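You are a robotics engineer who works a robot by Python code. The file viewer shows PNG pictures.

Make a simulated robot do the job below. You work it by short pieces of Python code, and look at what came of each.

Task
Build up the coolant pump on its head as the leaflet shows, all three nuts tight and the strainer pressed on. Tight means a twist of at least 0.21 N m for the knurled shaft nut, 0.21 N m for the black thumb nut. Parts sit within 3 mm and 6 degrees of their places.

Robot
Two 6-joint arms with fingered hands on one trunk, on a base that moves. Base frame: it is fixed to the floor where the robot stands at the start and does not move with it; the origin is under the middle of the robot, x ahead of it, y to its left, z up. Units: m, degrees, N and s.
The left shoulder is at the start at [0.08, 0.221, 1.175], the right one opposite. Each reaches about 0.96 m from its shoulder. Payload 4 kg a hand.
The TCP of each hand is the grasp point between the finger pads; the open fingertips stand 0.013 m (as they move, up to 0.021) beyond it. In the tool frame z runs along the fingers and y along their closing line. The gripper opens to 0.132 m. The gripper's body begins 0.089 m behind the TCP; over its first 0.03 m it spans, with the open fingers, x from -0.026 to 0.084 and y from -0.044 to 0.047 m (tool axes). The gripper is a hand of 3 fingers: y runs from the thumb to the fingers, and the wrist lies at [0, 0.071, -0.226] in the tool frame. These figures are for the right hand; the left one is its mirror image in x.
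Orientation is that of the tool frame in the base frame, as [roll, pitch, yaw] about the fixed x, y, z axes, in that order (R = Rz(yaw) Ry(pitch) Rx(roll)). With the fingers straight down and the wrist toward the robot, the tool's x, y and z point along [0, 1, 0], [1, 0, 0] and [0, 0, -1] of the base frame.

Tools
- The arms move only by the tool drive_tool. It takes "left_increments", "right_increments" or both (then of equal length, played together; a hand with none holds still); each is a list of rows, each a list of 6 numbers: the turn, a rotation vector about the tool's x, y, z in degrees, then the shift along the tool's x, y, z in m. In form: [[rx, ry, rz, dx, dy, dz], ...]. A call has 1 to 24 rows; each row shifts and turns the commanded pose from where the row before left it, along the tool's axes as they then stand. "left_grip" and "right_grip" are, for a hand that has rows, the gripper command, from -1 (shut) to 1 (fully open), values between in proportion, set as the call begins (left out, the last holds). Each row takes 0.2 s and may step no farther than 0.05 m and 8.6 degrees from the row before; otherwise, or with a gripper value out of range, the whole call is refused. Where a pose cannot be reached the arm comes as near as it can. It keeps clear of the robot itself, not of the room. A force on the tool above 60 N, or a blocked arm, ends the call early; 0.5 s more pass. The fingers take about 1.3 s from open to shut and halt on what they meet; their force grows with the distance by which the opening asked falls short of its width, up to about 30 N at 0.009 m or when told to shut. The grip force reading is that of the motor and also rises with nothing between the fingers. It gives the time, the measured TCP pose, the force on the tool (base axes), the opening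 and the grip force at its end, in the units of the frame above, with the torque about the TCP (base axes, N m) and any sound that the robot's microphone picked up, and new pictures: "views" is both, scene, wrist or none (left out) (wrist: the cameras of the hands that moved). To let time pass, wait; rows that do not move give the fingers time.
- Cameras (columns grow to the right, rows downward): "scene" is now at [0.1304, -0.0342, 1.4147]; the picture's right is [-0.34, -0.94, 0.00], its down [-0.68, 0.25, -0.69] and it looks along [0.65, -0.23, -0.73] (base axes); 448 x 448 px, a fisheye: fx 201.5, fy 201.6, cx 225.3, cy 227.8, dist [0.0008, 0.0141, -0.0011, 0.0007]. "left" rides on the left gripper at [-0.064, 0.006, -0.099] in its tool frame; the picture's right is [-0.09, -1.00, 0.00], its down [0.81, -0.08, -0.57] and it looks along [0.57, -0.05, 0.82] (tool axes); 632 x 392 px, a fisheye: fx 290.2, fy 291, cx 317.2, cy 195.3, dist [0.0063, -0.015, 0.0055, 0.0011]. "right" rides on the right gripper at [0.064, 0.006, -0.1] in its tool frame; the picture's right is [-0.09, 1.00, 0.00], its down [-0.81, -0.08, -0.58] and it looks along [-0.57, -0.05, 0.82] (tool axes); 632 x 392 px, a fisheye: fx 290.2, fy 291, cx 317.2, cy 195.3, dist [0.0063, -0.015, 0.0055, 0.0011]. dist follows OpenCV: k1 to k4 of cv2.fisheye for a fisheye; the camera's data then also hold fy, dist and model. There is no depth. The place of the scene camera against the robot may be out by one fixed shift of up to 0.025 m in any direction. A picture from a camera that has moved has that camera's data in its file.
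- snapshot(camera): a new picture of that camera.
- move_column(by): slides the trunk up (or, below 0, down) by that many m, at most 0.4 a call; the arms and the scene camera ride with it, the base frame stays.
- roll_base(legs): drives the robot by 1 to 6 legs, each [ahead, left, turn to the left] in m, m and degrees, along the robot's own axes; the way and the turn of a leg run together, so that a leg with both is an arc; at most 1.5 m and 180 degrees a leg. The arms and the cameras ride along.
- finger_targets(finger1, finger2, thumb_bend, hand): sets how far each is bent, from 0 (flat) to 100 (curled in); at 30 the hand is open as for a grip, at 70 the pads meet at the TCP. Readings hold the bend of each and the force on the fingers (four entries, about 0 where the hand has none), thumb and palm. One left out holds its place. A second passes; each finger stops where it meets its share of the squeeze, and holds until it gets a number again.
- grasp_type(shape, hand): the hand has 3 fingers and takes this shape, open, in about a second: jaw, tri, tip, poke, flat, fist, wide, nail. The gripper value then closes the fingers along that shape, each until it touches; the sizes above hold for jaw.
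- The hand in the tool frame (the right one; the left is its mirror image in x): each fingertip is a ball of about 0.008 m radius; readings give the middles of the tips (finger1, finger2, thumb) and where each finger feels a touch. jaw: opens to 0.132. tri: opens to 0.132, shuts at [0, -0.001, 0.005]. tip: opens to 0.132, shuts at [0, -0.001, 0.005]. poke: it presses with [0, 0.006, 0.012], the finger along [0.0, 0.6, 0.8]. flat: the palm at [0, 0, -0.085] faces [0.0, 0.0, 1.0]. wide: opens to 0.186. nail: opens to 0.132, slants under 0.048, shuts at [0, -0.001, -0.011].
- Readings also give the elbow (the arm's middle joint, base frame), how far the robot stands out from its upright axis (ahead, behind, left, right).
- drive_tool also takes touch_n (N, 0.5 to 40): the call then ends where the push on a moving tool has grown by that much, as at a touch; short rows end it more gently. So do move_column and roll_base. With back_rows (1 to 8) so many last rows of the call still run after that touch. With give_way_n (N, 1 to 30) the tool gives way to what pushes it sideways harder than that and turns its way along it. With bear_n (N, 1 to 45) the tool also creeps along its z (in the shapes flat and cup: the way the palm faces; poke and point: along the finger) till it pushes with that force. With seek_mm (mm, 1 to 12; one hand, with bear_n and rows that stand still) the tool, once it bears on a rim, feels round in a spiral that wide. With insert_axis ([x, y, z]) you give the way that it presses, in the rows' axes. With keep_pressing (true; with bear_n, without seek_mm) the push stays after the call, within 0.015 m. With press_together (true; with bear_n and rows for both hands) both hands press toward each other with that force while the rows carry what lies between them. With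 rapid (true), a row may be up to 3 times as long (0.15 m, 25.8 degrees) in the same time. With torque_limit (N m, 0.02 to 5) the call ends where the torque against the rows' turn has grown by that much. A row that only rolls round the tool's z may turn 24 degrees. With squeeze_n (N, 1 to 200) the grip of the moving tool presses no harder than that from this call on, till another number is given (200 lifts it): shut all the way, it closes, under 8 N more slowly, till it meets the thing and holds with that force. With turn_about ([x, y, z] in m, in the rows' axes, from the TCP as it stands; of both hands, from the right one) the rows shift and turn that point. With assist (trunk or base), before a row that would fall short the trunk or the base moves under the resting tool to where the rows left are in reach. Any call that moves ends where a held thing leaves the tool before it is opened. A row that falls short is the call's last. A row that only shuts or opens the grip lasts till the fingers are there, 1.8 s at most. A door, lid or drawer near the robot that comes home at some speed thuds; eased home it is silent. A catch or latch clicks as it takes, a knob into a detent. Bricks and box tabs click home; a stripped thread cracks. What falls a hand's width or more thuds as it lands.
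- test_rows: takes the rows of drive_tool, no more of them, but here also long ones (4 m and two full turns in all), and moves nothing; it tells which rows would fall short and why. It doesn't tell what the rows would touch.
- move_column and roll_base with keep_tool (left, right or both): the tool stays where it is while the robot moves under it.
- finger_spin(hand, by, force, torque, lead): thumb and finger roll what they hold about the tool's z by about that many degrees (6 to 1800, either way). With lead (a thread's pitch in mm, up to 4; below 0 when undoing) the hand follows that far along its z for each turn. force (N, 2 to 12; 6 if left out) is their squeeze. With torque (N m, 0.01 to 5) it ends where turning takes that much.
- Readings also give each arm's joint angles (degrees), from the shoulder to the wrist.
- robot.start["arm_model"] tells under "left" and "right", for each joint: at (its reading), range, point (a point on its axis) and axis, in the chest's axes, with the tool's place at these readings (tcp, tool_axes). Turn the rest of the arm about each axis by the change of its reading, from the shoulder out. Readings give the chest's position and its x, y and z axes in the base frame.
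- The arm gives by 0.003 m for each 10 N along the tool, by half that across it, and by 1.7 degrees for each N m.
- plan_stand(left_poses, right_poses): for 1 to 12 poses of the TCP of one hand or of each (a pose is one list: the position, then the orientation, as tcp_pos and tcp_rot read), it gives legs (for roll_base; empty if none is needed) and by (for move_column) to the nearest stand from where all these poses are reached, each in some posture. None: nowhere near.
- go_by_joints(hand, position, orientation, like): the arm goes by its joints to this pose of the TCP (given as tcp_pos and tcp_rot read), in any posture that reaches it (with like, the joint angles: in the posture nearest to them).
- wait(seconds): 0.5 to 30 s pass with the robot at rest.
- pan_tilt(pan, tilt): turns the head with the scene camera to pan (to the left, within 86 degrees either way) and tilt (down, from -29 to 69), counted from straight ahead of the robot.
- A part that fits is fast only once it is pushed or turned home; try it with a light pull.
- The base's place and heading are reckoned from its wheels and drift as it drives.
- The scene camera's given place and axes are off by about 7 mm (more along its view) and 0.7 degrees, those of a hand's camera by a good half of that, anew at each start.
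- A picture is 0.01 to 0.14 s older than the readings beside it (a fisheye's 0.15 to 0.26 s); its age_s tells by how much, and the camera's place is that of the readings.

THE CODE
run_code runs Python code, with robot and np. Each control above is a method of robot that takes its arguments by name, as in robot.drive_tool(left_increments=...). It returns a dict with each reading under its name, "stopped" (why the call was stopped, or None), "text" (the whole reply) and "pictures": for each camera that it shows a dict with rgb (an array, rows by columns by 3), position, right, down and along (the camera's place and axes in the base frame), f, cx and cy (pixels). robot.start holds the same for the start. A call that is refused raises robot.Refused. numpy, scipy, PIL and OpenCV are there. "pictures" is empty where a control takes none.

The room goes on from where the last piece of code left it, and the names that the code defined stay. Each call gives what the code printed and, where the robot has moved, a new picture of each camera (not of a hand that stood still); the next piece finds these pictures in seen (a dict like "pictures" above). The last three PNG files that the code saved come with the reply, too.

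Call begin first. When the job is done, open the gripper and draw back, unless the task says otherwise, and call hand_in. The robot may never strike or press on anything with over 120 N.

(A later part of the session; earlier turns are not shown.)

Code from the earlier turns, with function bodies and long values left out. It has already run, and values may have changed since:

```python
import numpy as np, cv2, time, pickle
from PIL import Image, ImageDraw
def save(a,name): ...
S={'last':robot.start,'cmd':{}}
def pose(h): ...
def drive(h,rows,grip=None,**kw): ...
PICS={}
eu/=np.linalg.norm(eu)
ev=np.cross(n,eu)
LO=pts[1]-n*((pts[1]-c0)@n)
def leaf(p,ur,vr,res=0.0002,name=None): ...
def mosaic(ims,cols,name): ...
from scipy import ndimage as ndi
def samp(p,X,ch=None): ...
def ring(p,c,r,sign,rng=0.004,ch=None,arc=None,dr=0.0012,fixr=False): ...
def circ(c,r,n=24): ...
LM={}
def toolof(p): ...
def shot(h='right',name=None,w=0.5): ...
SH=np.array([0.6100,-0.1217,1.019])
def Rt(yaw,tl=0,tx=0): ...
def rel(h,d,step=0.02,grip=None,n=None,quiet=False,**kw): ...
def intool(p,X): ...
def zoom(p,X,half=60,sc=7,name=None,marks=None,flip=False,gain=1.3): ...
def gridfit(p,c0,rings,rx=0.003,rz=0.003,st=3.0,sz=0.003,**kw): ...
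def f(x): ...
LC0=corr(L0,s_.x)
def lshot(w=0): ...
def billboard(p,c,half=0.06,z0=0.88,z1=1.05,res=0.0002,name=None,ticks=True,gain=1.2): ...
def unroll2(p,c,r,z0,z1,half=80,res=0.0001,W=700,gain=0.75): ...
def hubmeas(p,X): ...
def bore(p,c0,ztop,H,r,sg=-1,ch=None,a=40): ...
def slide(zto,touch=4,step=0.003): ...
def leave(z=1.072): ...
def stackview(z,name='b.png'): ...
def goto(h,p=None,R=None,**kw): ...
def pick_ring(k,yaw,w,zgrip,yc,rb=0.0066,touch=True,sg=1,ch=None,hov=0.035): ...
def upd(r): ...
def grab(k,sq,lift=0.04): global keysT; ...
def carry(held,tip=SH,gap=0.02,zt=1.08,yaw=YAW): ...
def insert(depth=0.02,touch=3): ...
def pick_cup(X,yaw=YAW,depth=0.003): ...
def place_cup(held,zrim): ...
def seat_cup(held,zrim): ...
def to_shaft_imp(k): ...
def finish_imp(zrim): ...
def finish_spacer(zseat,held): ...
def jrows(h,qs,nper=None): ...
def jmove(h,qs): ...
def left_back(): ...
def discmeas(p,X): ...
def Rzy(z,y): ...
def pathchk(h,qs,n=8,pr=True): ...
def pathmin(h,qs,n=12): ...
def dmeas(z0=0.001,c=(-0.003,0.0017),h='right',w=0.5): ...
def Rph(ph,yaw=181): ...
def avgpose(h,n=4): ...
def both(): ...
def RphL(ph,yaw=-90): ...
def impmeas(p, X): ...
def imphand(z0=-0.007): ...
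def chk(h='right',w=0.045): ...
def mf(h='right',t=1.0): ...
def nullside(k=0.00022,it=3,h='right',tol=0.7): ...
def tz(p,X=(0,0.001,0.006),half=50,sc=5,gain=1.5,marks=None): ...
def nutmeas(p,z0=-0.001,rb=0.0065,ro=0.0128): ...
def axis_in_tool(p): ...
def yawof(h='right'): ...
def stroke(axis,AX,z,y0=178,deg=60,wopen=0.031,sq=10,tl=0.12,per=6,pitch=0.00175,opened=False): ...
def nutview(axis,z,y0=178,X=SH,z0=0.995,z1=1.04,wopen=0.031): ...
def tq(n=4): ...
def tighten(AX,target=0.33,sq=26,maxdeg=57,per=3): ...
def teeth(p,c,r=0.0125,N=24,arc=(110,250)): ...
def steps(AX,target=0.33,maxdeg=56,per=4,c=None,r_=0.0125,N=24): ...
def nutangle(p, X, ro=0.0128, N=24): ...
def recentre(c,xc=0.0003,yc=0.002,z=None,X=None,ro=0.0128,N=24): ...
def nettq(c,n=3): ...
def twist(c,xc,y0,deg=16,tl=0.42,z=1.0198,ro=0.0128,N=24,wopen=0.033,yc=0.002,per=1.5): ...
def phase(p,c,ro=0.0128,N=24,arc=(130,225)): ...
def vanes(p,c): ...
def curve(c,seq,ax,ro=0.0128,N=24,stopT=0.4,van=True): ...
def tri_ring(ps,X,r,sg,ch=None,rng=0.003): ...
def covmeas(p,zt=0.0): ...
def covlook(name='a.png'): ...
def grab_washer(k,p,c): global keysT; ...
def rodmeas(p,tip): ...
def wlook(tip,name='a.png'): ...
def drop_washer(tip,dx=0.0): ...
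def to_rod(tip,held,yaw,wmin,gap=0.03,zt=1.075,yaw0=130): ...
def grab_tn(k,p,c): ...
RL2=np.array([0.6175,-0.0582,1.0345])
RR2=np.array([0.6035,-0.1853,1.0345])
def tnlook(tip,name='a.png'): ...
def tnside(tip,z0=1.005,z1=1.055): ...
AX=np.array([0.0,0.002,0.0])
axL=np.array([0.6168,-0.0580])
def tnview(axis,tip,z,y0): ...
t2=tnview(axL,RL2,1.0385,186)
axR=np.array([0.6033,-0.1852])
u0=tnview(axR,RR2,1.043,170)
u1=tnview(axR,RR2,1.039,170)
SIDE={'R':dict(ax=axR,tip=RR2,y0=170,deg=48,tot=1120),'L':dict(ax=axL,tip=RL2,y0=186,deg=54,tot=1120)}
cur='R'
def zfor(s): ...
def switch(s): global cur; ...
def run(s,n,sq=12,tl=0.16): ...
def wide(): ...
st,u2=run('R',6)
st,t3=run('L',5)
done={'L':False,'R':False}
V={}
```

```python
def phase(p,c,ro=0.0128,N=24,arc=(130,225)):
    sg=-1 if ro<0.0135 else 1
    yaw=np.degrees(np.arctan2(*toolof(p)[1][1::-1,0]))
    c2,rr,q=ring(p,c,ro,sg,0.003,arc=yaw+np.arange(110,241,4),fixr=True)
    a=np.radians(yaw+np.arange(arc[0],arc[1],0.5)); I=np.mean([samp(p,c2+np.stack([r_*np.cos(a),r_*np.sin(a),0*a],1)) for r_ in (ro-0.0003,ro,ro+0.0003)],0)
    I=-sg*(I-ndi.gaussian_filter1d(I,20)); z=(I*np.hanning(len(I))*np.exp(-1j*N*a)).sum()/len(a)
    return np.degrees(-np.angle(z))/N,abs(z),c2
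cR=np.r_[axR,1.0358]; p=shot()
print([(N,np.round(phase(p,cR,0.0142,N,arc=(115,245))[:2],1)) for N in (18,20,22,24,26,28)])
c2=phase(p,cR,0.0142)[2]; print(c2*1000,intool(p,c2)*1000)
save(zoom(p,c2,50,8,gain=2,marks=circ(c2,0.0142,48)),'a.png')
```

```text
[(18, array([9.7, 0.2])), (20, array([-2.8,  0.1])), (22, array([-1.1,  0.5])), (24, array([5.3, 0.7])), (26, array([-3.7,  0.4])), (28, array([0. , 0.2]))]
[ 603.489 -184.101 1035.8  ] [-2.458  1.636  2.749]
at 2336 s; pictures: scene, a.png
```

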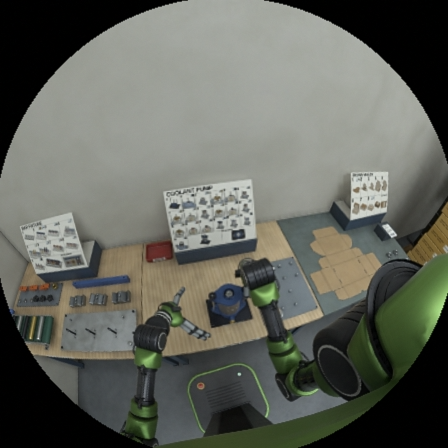

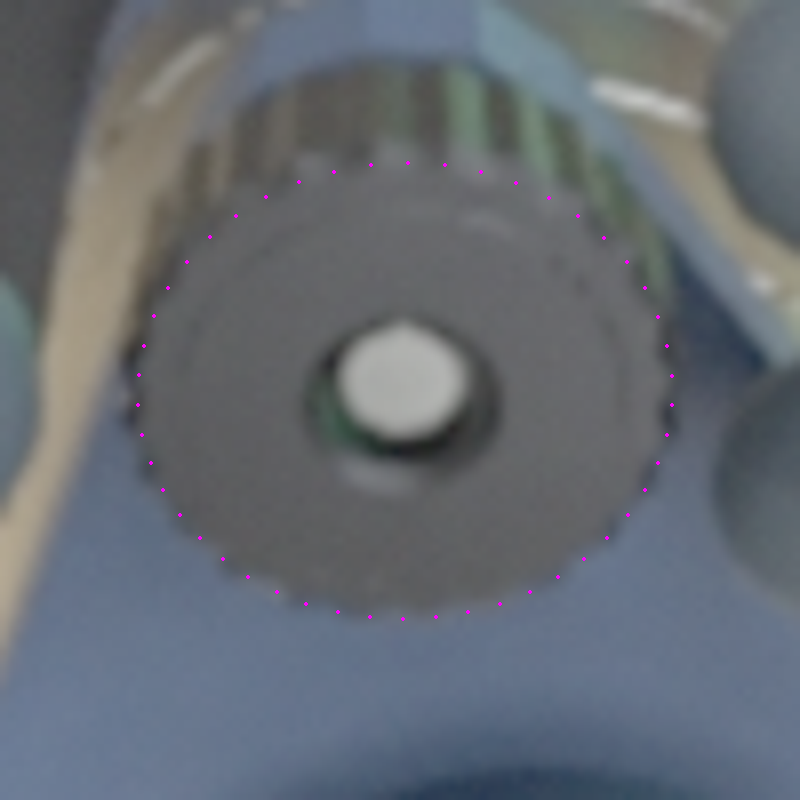

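```python
def phase(p,c,ro=0.0128,N=24,arc=(130,225)):
    sg=-1 if ro<0.0135 else 1; ch=None if ro<0.0135 else (0,0.3,0.7)
    yaw=np.degrees(np.arctan2(*toolof(p)[1][1::-1,0]))
    c2,rr,q=ring(p,c,ro,sg,0.003,ch,arc=yaw+np.arange(110,241,4),fixr=True)
    a=np.radians(yaw+np.arange(arc[0],arc[1],0.5)); I=np.mean([samp(p,c2+np.stack([r_*np.cos(a),r_*np.sin(a),0*a],1),ch) for r_ in (ro-0.0003,ro,ro+0.0003)],0)
    I=-sg*(I-ndi.gaussian_filter1d(I,20)); z=(I*np.hanning(len(I))*np.exp(-1j*N*a)).sum()/len(a)
    return np.degrees(-np.angle(z))/N,abs(z),c2
def tncentre(c,z,xc=0.0,yc=0.002):
    for _ in range(3):
        p=shot(); ph,amp,c2=phase(p,c,0.0142); P,R=toolof(p); e=intool(p,c2)-[xc,yc,0]; d=R@[e[0],e[1],0]; d[2]=z-P[2]
        print('centre',(intool(p,c2)*1000).round(1),'phase %.1f (%.1f)'%(ph,amp))
        if np.linalg.norm(d)<0.0011: break
        rel('right',d*0.8,quiet=True)
def fullgrip():
    drive('right',[[0]*6],-1,squeeze_n=12); r=drive('right',[[0]*6]*2,-1,squeeze_n=200); print(r['right_gripper_force'],r.get('right_touch'))
tncentre(cR,1.0362); fullgrip()
curve(cR,[3]*15,[0.0005,0.002,0],ro=0.0142,stopT=0.33,van=False)
```

```text
centre [-2.3  1.4  2.7] phase 6.1 (0.9)
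centre [-0.8  1.7  0.7] phase 6.0 (0.9)
30.4 [[0.009, 0.0139, 0.0061], [-0.0091, 0.0133, 0.0042], [-0.0013, -0.0132, 0.0032]]
hand   2.8 Tend  0.07 T  0.11 F  1.1 Fz -0.1 nut   6.5 (0.9) vane   0.0 [0.2 2.7] 0.0195 0.0175 -0.0188
hand   5.7 Tend  0.17 T  0.20 F  2.8 Fz  0.4 nut   4.5 (0.6) vane   0.0 [-0.2  2.4] 0.0195 0.0175 -0.0188
hand   8.6 Tend  0.22 T  0.17 F  2.9 Fz -0.0 nut   2.8 (0.5) vane   0.0 [-0.2  2.3] 0.0176 0.0175 -0.0188
hand  11.7 Tend  0.19 T  0.18 F  3.4 Fz  0.1 nut  -1.8 (0.5) vane   0.0 [-0.1  2.5] 0.0176 0.0175 -0.0188
hand  14.7 Tend  0.18 T  0.18 F  1.2 Fz -0.2 nut  -4.1 (0.7) vane   0.0 [-0.5  2.7] 0.0176 0.0175 -0.0188
hand  17.4 Tend  0.21 T  0.19 F  2.5 Fz  0.2 nut  -6.5 (0.4) vane   0.0 [0.1 2.5] 0.0176 0.0172 -0.0188
hand  20.5 Tend  0.19 T  0.19 F  3.3 Fz -0.1 nut   6.5 (0.6) vane   0.0 [-0.4  1.9] 0.0178 0.0172 -0.02
hand  23.6 Tend  0.19 T  0.21 F  1.0 Fz -0.3 nut   2.7 (0.9) vane   0.0 [-0.   2.2] 0.0178 0.0172 -0.0186
hand  26.7 Tend  0.23 T  0.24 F  1.3 Fz -3.2 nut   0.4 (0.9) vane   0.0 [0.4 2.1] 0.0178 0.0172 -0.0186
hand  29.5 Tend  0.25 T  0.22 F  2.1 Fz -3.9 nut  -1.5 (1.0) vane   0.0 [0.3 2. ] 0.0178 0.0172 -0.0186
hand  32.4 Tend  0.23 T  0.24 F  2.4 Fz -1.0 nut  -5.6 (0.5) vane   0.0 [0.2 2. ] 0.0178 0.0172 -0.0187
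hand  35.2 Tend  0.24 T  0.24 F  1.1 Fz -3.0 nut   7.4 (1.1) vane   0.0 [0.  1.6] 0.0178 0.0172 -0.0194
hand  38.4 Tend  0.25 T  0.26 F  2.3 Fz -1.0 nut   5.6 (1.1) vane   0.0 [0.  1.6] 0.0178 0.0172 -0.0194
hand  41.5 Tend  0.23 T  0.27 F  2.6 Fz -3.5 nut   0.9 (1.0) vane   0.0 [0.4 1.6] 0.0178 0.0172 -0.0194
hand  44.3 Tend  0.27 T  0.29 F  2.1 Fz -1.0 nut  -0.5 (2.1) vane   0.0 [0.2 1.5] 0.0178 0.0172 -0.0194
at 2365 s; pictures: scene, right
```

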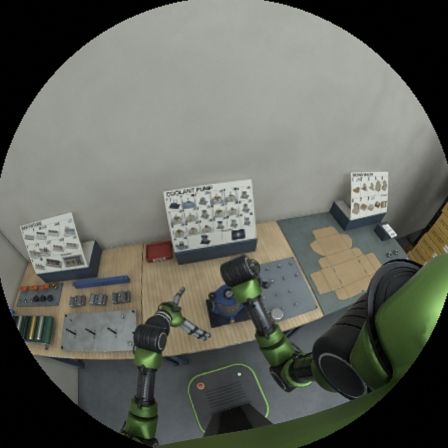

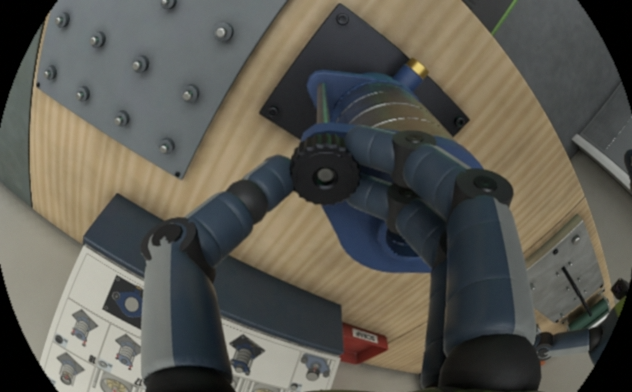

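```python
import inspect
r=robot.wait(seconds=0.5)
print(r['text'])
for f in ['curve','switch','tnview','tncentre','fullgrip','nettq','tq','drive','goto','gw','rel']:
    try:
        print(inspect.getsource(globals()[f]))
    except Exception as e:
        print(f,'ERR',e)
```

```text
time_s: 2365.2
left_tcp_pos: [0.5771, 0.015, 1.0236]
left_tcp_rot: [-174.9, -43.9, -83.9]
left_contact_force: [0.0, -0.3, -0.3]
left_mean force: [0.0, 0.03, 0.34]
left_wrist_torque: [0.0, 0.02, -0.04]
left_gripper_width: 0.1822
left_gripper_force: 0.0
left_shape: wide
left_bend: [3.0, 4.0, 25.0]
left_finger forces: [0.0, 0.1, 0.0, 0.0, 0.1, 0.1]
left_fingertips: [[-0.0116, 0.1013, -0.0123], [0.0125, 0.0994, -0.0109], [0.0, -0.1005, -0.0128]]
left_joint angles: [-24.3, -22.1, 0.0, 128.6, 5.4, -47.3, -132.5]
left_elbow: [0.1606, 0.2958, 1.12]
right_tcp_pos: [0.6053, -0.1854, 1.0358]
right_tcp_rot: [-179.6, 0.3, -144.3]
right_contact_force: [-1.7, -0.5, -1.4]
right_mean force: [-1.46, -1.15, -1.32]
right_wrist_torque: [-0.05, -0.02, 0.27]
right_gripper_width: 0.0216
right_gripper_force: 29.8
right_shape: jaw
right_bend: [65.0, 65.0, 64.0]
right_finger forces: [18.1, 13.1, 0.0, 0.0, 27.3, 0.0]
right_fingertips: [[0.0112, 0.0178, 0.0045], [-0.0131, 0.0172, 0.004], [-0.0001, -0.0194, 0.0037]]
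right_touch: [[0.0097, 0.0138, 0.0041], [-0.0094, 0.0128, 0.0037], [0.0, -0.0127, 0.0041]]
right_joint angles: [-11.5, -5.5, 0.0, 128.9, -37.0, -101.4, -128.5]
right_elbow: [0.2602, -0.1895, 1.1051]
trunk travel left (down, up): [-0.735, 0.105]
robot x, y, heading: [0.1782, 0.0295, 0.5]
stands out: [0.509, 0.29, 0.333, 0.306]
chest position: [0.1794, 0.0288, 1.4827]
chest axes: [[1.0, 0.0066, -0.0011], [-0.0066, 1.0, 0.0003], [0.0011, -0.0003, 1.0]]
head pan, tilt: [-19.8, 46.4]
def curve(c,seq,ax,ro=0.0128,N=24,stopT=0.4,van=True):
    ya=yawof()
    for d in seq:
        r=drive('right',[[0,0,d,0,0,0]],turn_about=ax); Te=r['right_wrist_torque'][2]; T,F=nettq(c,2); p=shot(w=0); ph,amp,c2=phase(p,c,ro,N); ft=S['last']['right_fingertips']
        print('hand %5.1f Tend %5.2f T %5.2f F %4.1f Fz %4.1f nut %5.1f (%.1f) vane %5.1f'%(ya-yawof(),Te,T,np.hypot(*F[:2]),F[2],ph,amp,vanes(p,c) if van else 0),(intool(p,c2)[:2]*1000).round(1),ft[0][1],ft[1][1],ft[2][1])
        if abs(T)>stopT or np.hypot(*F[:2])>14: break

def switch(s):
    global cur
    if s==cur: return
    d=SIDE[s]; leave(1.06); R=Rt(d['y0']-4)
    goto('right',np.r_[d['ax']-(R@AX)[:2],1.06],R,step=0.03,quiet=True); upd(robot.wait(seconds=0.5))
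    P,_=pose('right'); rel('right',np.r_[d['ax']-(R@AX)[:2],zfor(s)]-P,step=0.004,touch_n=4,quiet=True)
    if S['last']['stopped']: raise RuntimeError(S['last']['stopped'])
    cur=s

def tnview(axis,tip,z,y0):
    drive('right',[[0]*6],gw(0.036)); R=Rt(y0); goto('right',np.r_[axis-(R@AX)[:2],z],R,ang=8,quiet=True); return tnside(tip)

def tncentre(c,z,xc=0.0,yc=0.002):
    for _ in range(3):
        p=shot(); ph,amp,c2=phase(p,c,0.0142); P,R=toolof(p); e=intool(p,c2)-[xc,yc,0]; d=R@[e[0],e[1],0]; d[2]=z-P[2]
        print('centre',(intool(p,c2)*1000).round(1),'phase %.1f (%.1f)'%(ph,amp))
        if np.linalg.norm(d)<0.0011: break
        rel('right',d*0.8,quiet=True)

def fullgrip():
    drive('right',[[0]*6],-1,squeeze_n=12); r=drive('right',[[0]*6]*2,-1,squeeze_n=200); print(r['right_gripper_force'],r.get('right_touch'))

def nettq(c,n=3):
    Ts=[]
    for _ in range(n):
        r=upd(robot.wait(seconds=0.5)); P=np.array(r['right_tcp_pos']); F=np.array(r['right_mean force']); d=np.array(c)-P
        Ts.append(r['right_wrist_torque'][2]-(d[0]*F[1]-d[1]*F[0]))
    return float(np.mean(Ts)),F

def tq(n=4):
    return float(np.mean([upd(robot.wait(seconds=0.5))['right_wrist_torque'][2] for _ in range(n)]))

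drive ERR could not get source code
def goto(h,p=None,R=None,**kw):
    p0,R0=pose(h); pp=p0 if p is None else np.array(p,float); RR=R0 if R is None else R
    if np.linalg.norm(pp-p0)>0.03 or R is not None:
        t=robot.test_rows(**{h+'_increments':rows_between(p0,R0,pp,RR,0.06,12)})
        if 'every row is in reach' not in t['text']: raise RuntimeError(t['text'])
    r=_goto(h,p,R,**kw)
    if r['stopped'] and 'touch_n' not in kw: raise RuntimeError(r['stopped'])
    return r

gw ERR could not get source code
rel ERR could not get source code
at 2365 s; pictures: scene
```

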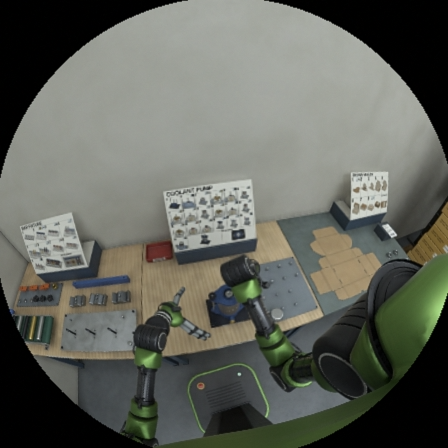

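```python
print(SIDE, cur, yawof())
curve(cR,[2]*3,[0.0005,0.002,0],ro=0.0142,stopT=0.32,van=False)
print(yawof())
```

```text
{'R': {'ax': array([ 0.603, -0.185]), 'tip': array([ 0.604, -0.185,  1.034]), 'y0': 170, 'deg': 48, 'tot': np.float64(1503.102792515461)}, 'L': {'ax': array([ 0.617, -0.058]), 'tip': array([ 0.618, -0.058,  1.034]), 'y0': 186, 'deg': 54, 'tot': np.float64(1497.8993018482724)}} R 125.69790558044177
hand   2.2 Tend  0.28 T  0.28 F  1.9 Fz -3.0 nut  -2.3 (1.6) vane   0.0 [0.2 1.6] 0.0178 0.0172 -0.0194
hand   4.1 Tend  0.30 T  0.27 F  2.3 Fz -3.3 nut  -3.2 (1.8) vane   0.0 [0.4 1.6] 0.0178 0.0172 -0.0194
hand   6.1 Tend  0.32 T  0.28 F  1.9 Fz -3.8 nut  -5.7 (1.6) vane   0.0 [0.7 1.7] 0.0178 0.0172 -0.0194
119.60052360329473
at 2370 s; pictures: scene, right
```

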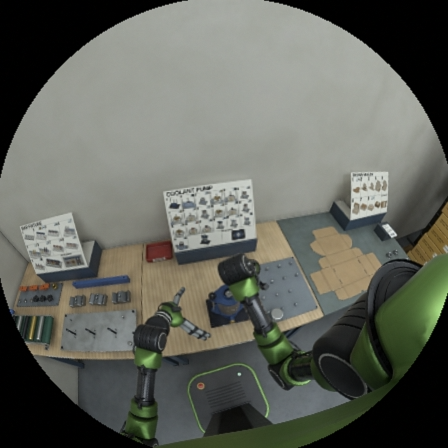

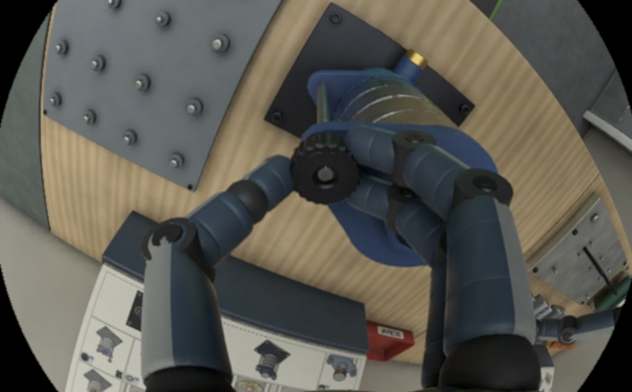

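```python
SIDE['R']['tot']=1551
im=tnview(axR,RR2,1.0362,170)
switch('L')
cL=np.r_[axL,1.0358]
tncentre(cL,1.0362)
print(yawof(), pose('right')[0])
```

```text
centre [-1.7  1.5  0. ] phase 6.9 (3.4)
centre [-0.7  2.1  1.1] phase 6.8 (2.9)
182.1 [ 0.618 -0.058  1.037]
at 2381 s; pictures: scene, right
```

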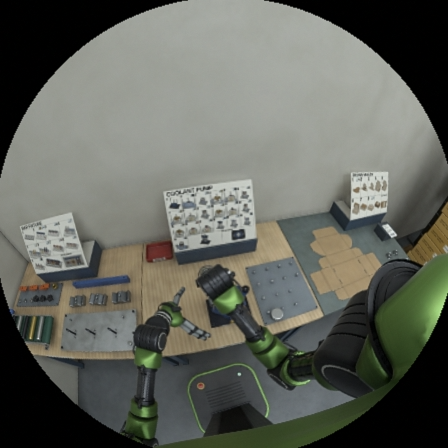

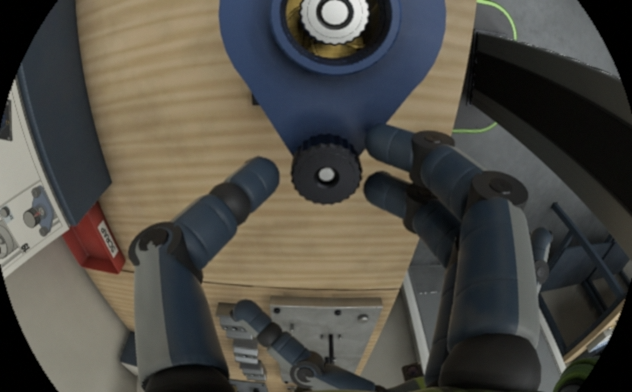

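```python
fullgrip()
curve(cL,[3]*18,[0.0005,0.002,0],ro=0.0142,stopT=0.31,van=False)
print(yawof())
```

```text
30.7 [[0.0085, 0.0141, 0.004], [-0.0077, 0.0139, 0.004], [0.0004, -0.0122, 0.0036]]
hand   2.7 Tend  0.21 T  0.23 F  4.5 Fz  0.3 nut   6.6 (3.5) vane   0.0 [-0.5  2.5] 0.019 0.0186 -0.0189
hand   5.9 Tend  0.19 T  0.23 F  1.9 Fz  0.0 nut   6.2 (2.6) vane   0.0 [-0.6  2.8] 0.019 0.0186 -0.0189
hand   9.0 Tend  0.15 T  0.13 F  4.0 Fz  0.3 nut   6.5 (2.8) vane   0.0 [-2.2  2.3] 0.0181 0.0186 -0.0189
hand  12.0 Tend  0.13 T  0.15 F  2.6 Fz  0.3 nut   6.2 (3.2) vane   0.0 [-2.   2.5] 0.0181 0.0186 -0.0189
hand  14.7 Tend  0.19 T  0.20 F  2.3 Fz -0.1 nut   6.1 (2.9) vane   0.0 [-1.7  2.6] 0.0181 0.0186 -0.0189
hand  17.7 Tend  0.23 T  0.21 F  2.9 Fz -0.6 nut   5.7 (3.4) vane   0.0 [-1.8  2.5] 0.0181 0.0186 -0.0189
hand  20.6 Tend  0.27 T  0.25 F  3.2 Fz -0.4 nut   3.5 (3.1) vane   0.0 [-1.5  2.5] 0.0181 0.0186 -0.0189
hand  23.7 Tend  0.24 T  0.23 F  3.3 Fz -0.2 nut   0.9 (3.3) vane   0.0 [-1.5  2.4] 0.0181 0.0186 -0.0189
hand  26.6 Tend  0.27 T  0.25 F  2.8 Fz -0.0 nut  -1.7 (2.8) vane   0.0 [-2.1  2.4] 0.0173 0.0186 -0.0189
hand  29.6 Tend  0.24 T  0.29 F  2.9 Fz -0.1 nut  -4.0 (3.0) vane   0.0 [-2.2  2.3] 0.0173 0.0186 -0.0189
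hand  32.5 Tend  0.26 T  0.28 F  2.4 Fz -0.3 nut  -6.6 (3.3) vane   0.0 [-1.6  2.4] 0.0173 0.0186 -0.0189
hand  35.5 Tend  0.24 T  0.27 F  3.2 Fz -0.1 nut   5.9 (3.1) vane   0.0 [-1.5  2.4] 0.0173 0.0186 -0.0189
hand  38.5 Tend  0.30 T  0.28 F  3.2 Fz -0.0 nut   3.5 (3.5) vane   0.0 [-1.9  2. ] 0.0173 0.0186 -0.0189
hand  41.5 Tend  0.31 T  0.33 F  3.3 Fz  0.2 nut   0.8 (3.2) vane   0.0 [-1.4  2. ] 0.0173 0.0186 -0.0189
140.69912734556414
at 2406 s; pictures: scene, right
```

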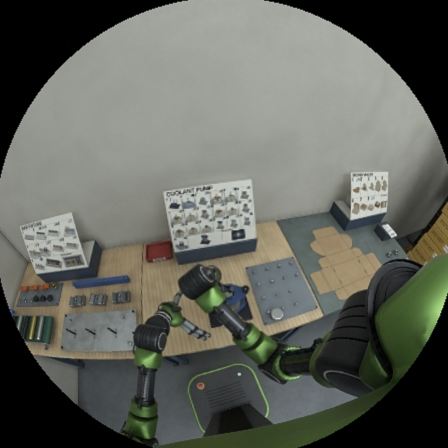

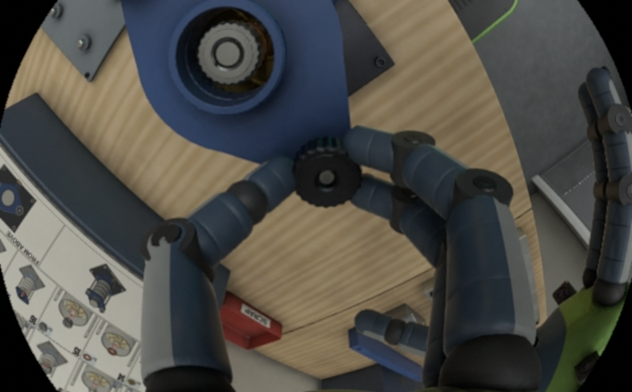

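```python
curve(cL,[-3]*9,[0.0005,0.002,0],ro=0.0142,stopT=0.35,van=False)
print(yawof())
```

```text
hand  -2.3 Tend  0.17 T  0.17 F  2.0 Fz -0.1 nut   1.5 (3.0) vane   0.0 [-1.7  1.8] 0.0173 0.0186 -0.0189
hand  -5.2 Tend  0.06 T -0.01 F  1.8 Fz  0.1 nut   2.1 (2.8) vane   0.0 [-1.5  1.8] 0.0173 0.0174 -0.0197
hand  -8.0 Tend -0.13 T -0.13 F  2.9 Fz  0.1 nut   2.4 (3.4) vane   0.0 [-1.4  1.9] 0.0182 0.0174 -0.0191
hand -10.8 Tend -0.22 T -0.27 F  3.3 Fz  0.1 nut   3.0 (3.5) vane   0.0 [-1.3  1.9] 0.0182 0.0174 -0.0191
hand -13.7 Tend -0.25 T -0.25 F  3.1 Fz  0.1 nut   5.9 (2.9) vane   0.0 [-1.2  1.9] 0.0182 0.0174 -0.0191
hand -16.8 Tend -0.21 T -0.26 F  4.7 Fz -0.2 nut  -6.5 (2.7) vane   0.0 [-0.8  2.1] 0.0182 0.0174 -0.0181
hand -20.0 Tend -0.24 T -0.24 F  4.0 Fz -0.0 nut  -3.2 (2.8) vane   0.0 [-1.4  2. ] 0.0182 0.0174 -0.0187
hand -22.7 Tend -0.21 T -0.24 F  3.5 Fz  0.1 nut  -0.6 (2.6) vane   0.0 [-1.   2.1] 0.0182 0.0174 -0.0187
hand -25.8 Tend -0.20 T -0.24 F  3.7 Fz -0.1 nut   2.8 (3.1) vane   0.0 [-1.3  2.1] 0.0182 0.0174 -0.0187
166.5
at 2421 s; pictures: scene, right
```

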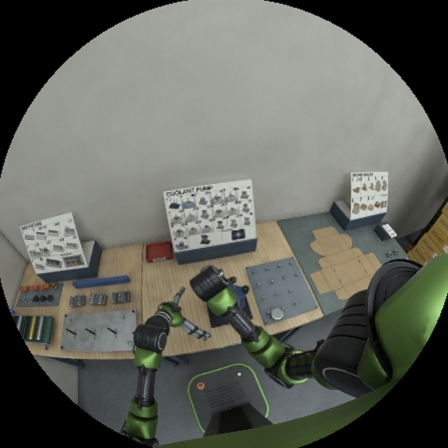

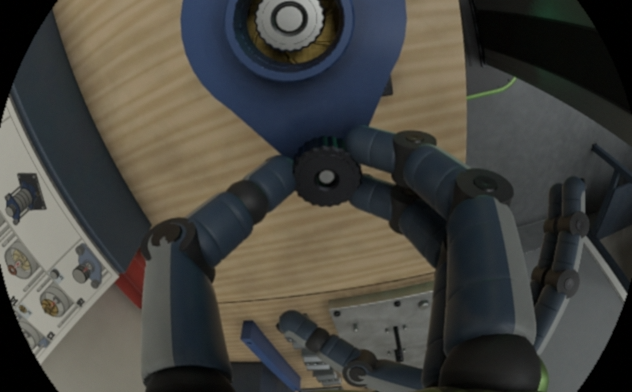

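```python
import os,glob,time,types
print(os.getcwd(), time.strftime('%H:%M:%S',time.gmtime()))
fs=sorted(glob.glob('*.png')+glob.glob('/tmp/*.png'),key=os.path.getmtime)
for f in fs: print(f,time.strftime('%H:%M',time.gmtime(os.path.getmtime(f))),end='; ')
print()
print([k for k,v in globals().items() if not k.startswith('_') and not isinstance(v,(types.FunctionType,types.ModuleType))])
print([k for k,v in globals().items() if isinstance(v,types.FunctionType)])
print({k:np.round(v,4).tolist() for k,v in LM.items()})
```

```text
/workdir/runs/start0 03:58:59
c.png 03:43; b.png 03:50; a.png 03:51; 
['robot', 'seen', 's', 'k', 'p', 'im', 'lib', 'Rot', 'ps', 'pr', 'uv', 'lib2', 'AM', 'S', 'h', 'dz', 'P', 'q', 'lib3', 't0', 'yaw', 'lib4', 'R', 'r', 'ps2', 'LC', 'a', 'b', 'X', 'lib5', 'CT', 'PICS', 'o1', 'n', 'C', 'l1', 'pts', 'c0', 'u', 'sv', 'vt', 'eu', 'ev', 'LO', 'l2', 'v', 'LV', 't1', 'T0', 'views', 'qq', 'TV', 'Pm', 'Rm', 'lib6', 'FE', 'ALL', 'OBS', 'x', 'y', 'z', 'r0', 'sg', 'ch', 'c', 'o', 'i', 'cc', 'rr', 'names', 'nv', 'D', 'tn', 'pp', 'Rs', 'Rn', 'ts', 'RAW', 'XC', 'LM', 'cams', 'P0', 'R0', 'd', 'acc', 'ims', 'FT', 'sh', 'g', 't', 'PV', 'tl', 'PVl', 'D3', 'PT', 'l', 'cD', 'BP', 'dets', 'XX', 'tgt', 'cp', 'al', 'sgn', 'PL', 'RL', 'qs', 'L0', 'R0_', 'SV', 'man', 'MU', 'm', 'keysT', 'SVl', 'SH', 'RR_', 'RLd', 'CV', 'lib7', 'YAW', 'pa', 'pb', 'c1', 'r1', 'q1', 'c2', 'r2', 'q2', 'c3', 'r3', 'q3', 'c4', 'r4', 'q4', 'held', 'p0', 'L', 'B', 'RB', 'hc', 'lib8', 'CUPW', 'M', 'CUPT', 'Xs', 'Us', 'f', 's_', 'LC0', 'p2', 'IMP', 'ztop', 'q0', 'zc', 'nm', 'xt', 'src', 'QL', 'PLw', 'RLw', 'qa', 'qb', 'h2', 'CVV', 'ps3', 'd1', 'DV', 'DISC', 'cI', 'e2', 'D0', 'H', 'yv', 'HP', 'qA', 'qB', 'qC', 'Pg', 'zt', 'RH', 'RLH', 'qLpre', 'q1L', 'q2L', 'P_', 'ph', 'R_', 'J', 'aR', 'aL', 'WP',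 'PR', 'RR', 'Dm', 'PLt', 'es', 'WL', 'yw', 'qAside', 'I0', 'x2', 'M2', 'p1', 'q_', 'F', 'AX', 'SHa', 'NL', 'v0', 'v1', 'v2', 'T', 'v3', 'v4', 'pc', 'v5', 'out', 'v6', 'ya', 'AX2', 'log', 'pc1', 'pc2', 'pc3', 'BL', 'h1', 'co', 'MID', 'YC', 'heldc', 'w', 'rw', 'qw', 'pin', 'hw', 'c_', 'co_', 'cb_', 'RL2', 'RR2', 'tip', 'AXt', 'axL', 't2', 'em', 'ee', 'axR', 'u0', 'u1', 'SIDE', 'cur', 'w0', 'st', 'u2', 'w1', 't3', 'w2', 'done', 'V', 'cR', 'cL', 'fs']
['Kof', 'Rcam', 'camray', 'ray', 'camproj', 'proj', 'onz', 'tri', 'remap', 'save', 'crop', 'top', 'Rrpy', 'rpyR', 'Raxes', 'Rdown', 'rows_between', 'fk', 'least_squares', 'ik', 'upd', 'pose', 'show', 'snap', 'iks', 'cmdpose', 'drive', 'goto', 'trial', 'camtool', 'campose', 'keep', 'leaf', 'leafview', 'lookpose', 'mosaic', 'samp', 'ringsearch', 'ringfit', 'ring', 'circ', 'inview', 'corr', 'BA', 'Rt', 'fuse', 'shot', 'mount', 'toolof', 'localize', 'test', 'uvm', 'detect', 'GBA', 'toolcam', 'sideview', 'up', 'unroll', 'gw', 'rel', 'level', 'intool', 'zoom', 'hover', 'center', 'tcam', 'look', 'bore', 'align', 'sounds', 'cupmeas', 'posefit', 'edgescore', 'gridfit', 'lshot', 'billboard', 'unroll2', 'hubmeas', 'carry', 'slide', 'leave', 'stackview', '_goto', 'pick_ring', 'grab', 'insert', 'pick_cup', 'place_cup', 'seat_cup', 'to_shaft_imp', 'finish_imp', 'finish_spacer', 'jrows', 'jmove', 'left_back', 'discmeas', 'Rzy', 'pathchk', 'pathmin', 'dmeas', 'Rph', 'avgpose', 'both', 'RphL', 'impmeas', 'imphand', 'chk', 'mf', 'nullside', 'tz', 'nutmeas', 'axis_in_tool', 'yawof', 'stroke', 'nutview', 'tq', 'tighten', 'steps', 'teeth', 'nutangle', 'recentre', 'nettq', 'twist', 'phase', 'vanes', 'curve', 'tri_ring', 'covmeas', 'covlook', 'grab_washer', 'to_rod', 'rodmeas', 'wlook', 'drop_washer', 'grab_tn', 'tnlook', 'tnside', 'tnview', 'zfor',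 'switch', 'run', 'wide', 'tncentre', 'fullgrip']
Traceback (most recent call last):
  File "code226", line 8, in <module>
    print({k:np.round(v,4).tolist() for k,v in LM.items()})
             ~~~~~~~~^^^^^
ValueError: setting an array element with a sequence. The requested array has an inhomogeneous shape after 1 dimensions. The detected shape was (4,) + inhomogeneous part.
at 2421 s; pictures: none, as the robot has not moved
```

```python
fs=sorted(os.listdir('pics')); print(len(fs),fs[:10],fs[-10:])
print(LO,eu,ev)
ims=[]
for k in ['lv0','lv1','lv2','lv3']:
    p=PICS[k]; d=p['position']-LO; print(k,d@eu,d@ev)
save(np.vstack([np.hstack([PICS['lv0']['rgb'],PICS['lv1']['rgb']]),np.hstack([PICS['lv2']['rgb'],PICS['lv3']['rgb']])]),'a.png')
```

```text
2404 ['000_left.json', '000_left.png', '000_right.json', '000_right.png', '000_scene.json', '000_scene.png', '001_left.json', '001_left.png', '001_right.json', '001_right.png'] ['995_right.json', '995_right.png', '996_left.json', '996_left.png', '997_left.json', '997_left.png', '997_right.json', '997_right.png', '997_scene.json', '997_scene.png']
[0.947 0.06  0.931] [-0.121 -0.993  0.006] [ 0.48  -0.053  0.876]
lv0 0.10895982503498149 0.19919777353528478
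lv1 0.31969024579873473 0.20125061408708425
lv2 0.3198190486836949 0.08816724570410531
lv3 0.10940783165187137 0.08393316668822998
at 2421 s; pictures: a.png
```

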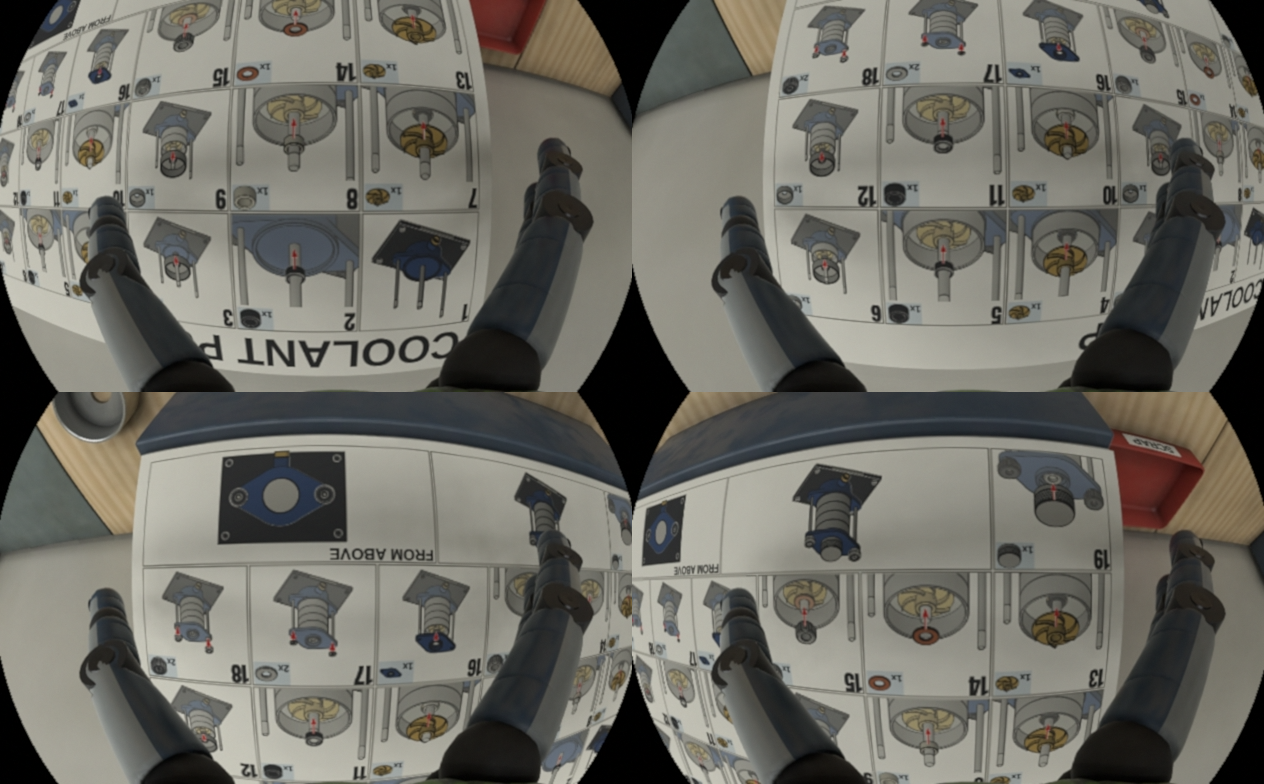

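```python
save(leaf(PICS['lv3'],(0.0,0.22),(0.06,0.16),res=0.00016),'a.png')
save(leaf(PICS['lv0'],(0.0,0.22),(0.13,0.29),res=0.00018),'b.png')
save(leaf(PICS['lv1'],(0.21,0.43),(0.13,0.29),res=0.00018),'c.png')
```

```text
at 2421 s; pictures: a.png, b.png, c.png
```

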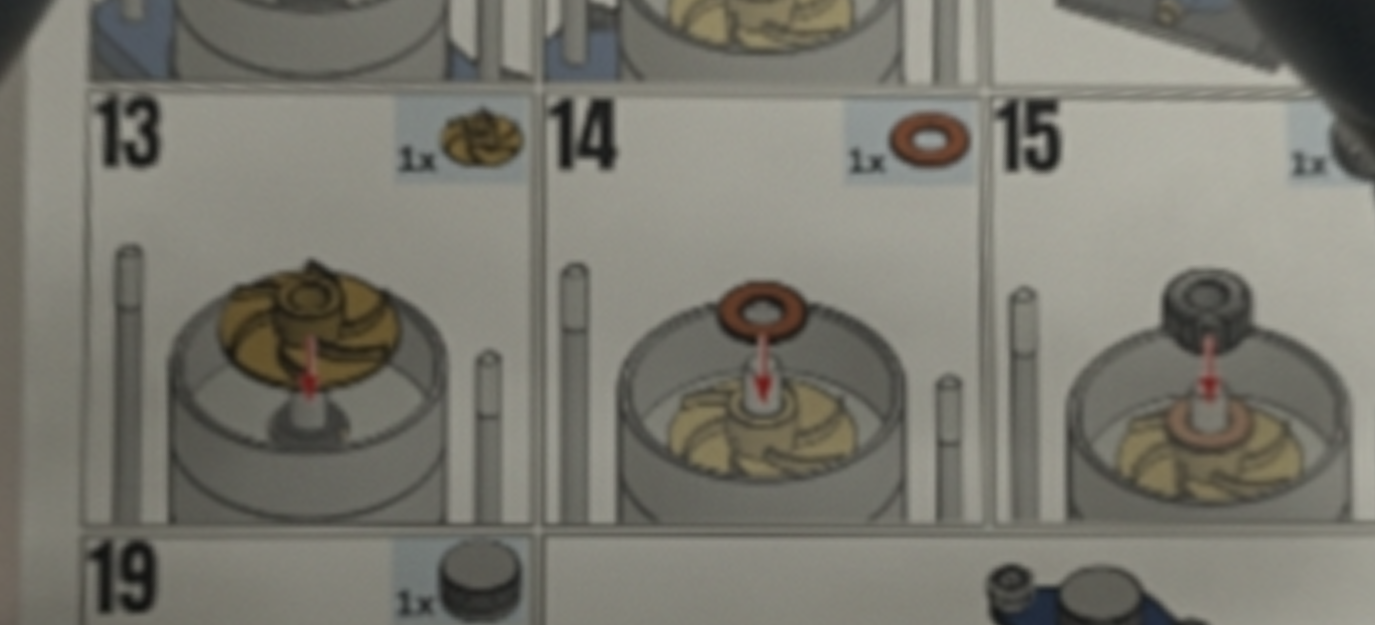

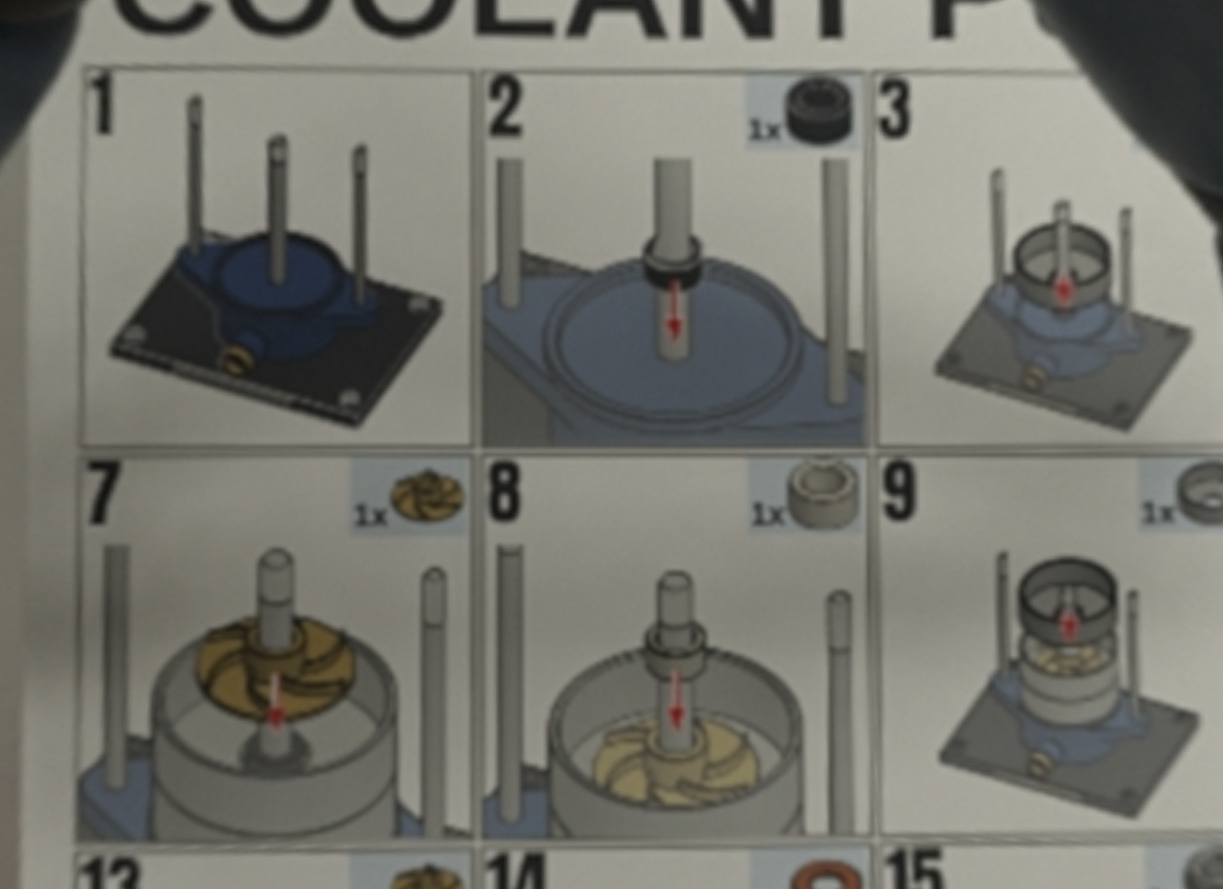

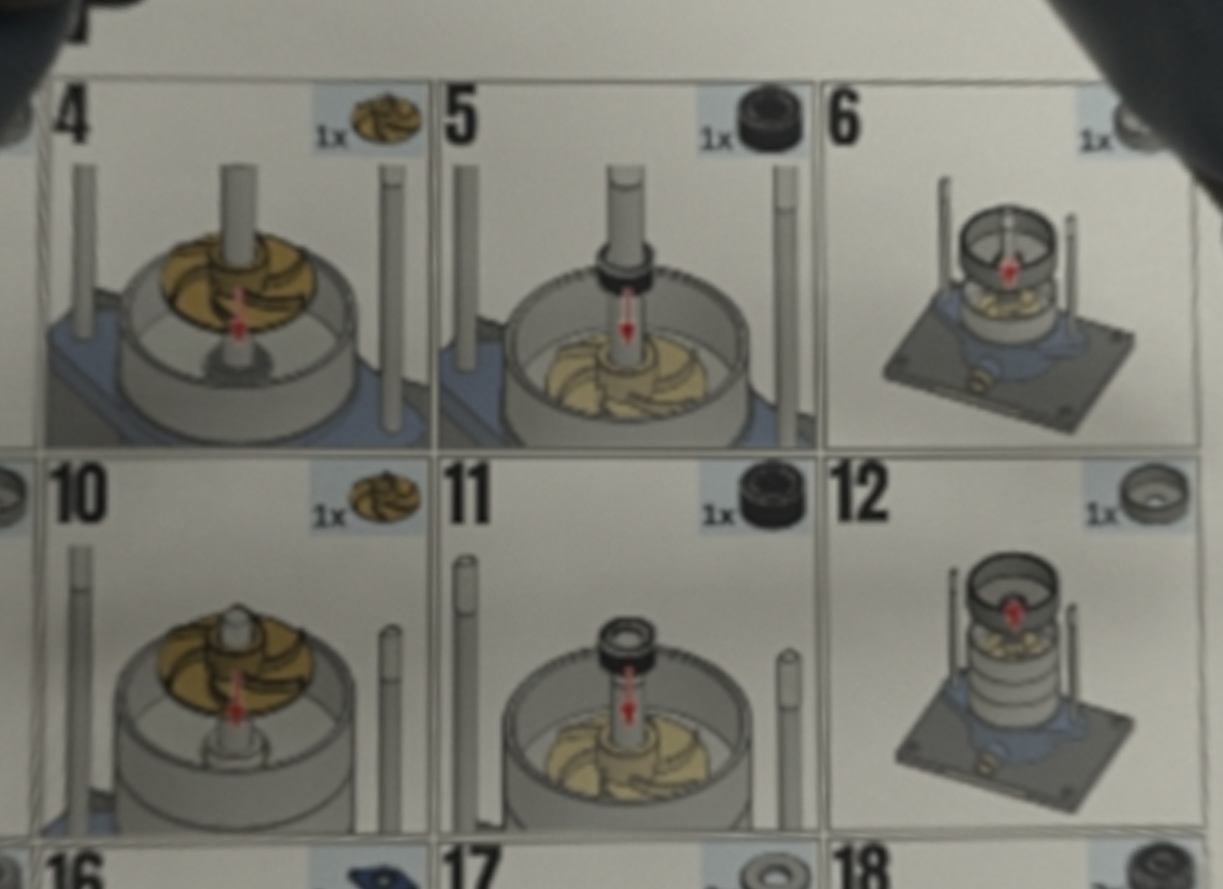

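```python
import json
print(open('pics/997_left.json').read())
IDX=[]
for f in glob.glob('pics/*_left.json'):
    n=int(os.path.basename(f).split('_')[0]); j=json.load(open(f)); IDX.append((n,j))
IDX.sort(key=lambda t:t[0])
side=[n for n,j in IDX if np.linalg.norm(np.array(j['position'])-LC0['position'])<0.004]
print(len(IDX),side)
print({k:(v if k!='rgb' else v.shape) for k,v in LC0.items()})
```

```text
{"position": [0.5497, 0.1268, 1.0506], "right": [0.9719, 0.2356, -0.0018], "down": [0.0472, -0.1877, 0.9811], "along": [0.2309, -0.9535, -0.1935], "f": 290.2, "cx": 317.2, "cy": 195.3, "fy": 291.0, "dist": [0.0063, -0.015, 0.0055, 0.0011], "model": "fisheye", "age_s": 0.211}
307 []
{'position': array([0.551, 0.134, 1.053]), 'right': array([ 0.971,  0.238, -0.004]), 'down': array([ 0.047, -0.176,  0.983]), 'along': array([ 0.234, -0.955, -0.183]), 'f': 290.2, 'cx': 317.2, 'cy': 195.3, 'fy': 291.0, 'dist': array([ 0.006, -0.015,  0.005,  0.001]), 'model': 'fisheye', 'age_s': 0.195, 'rgb': (392, 632, 3), 'tcp': (array([0.578, 0.015, 1.024]), array([[ 0.081, -0.984,  0.161],
       [-0.72 , -0.17 , -0.673],
       [ 0.69 , -0.062, -0.722]])), 'q': [-24.8, -22.8, 0.0, 120.7, 5.2, -38.9, -132.6], 'raw': {'position': array([0.55 , 0.125, 1.05 ]), 'right': array([ 0.972,  0.237, -0.002]), 'down': array([ 0.047, -0.185,  0.982]), 'along': array([ 0.232, -0.954, -0.191]), 'f': 290.2, 'cx': 317.2, 'cy': 195.3, 'fy': 291.0, 'dist': array([ 0.006, -0.015,  0.005,  0.001]), 'model': 'fisheye', 'age_s': 0.195, 'rgb': array([[[0, 0, 0],
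        [0, 0, 1],
        [0, 0, 0],
        ...,
        [0, 0, 0],
        [0, 0, 0],
        [0, 0, 0]],

       [[0, 0, 1],
        [0, 1, 2],
        [0, 0, 0],
        ...,
        [0, 0, 0],
        [0, 0, 0],
        [0, 0, 0]],

       [[0, 0, 1],
        [0, 0, 0],
        [0, 0, 0],
        ...,
        [1, 1, 1],
        [0, 0, 0],
        [0, 0, 1]],

       ...,

       [[0, 0, 0],
        [0, 0, 1],
        [0, 0, 1],
        ...,
        [0, 0, 0],
        [0, 0, 0],
        [0, 1, 1]],

       [[0, 0, 0],
        [0, 0, 0],
        [1, 0, 1],
        ...,
        [2, 1, 2],
        [0, 0, 0],
        [0, 0, 0]],

       [[1, 1, 0],
        [2, 1, 1],
        [1, 0, 0],
        ...,
        [0, 0, 0],
        [1, 0, 0],
        [2, 1, 0]]], shape=(392, 632, 3), dtype=uint8), 'tcp': (array([0.578, 0.015, 1.024]), array([[ 0.081, -0.984,  0.161],
       [-0.72 , -0.17 , -0.673],
       [ 0.69 , -0.062, -0.722]])), 'q': [-24.8, -22.8, 0.0, 120.7, 5.2, -38.9, -132.6]}, 'hand': 'left'}
at 2421 s; pictures: none, as the robot has not moved
```

```python
side=[n for n,j in IDX if np.linalg.norm(np.array(j['position'])-LC0['raw']['position'])<0.005]
print(len(side),side)
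def oldL(n):
    p={k:LC0[k] for k in ['position','right','down','along','f','cx','cy','fy','dist','model']}
    p['rgb']=np.array(Image.open('pics/%03d_left.png'%n).convert('RGB')); return p
def lab(a,t):
    im=Image.fromarray(a); ImageDraw.Draw(im).text((30,2),str(t),fill=(255,255,255)); return np.array(im)
ims=[lab(billboard(oldL(n),SH,half=0.05,z0=0.9,z1=1.05,res=0.0009,ticks=False),n) for n in side]
mosaic(ims[:84],14,'a.png'); mosaic(ims[84:168],14,'b.png')
if len(ims)>168: mosaic(ims[168:],14,'c.png')
```

```text
259 [206, 209, 223, 232, 237, 247, 255, 261, 262, 274, 275, 279, 280, 285, 286, 291, 292, 301, 312, 329, 343, 344, 348, 349, 353, 354, 358, 359, 367, 368, 373, 384, 388, 402, 418, 424, 432, 444, 445, 450, 451, 456, 457, 459, 460, 463, 485, 512, 513, 520, 521, 526, 527, 546, 579, 580, 584, 585, 590, 611, 635, 636, 645, 646, 667, 693, 694, 704, 705, 708, 751, 752, 778, 779, 784, 785, 790, 811, 835, 836, 845, 846, 850, 855, 862, 882, 908, 909, 920, 921, 996, 997, 1002, 1003, 1008, 1029, 1041, 1047, 1056, 1068, 1075, 1085, 1089, 1101, 1108, 1116, 1123, 1126, 1132, 1289, 1290, 1303, 1304, 1312, 1313, 1317, 1318, 1322, 1323, 1334, 1335, 1340, 1348, 1349, 1371, 1384, 1392, 1407, 1416, 1417, 1422, 1424, 1433, 1434, 1444, 1472, 1489, 1490, 1491, 1494, 1498, 1499, 1500, 1506, 1507, 1508, 1518, 1519, 1523, 1524, 1547, 1548, 1554, 1584, 1585, 1638, 1648, 1651, 1717, 1722, 1737, 1739, 1749, 1805, 1810, 1852, 1858, 1861, 1895, 1902, 1957, 2006, 2076, 2109, 2142, 2195, 2215, 2216, 2283, 2287, 2288, 2296, 2297, 2305, 2306, 2317, 2318, 2319, 2347, 2359, 2376, 2380, 2381, 2385, 2389, 2391, 2395, 2400, 2401, 2437, 2440, 2443, 2448, 2456, 2470, 2488, 2492, 2493, 2497, 2501, 2503, 2507, 2512, 2513, 2538, 2548, 2566, 2567, 2571, 2572, 2576, 2581, 2582, 2589, 2590, 2593, 2598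, 2644, 2645, 2731, 2732, 2768, 2784, 2785, 2789, 2793, 2798, 2799, 2814, 2820, 2960, 2961, 2963, 3026, 3028, 3086, 3088, 3089, 3113, 3142, 3143, 3146, 3214, 3216, 3229, 3234, 3245, 3304, 3341]
at 2421 s; pictures: a.png, b.png, c.png
```

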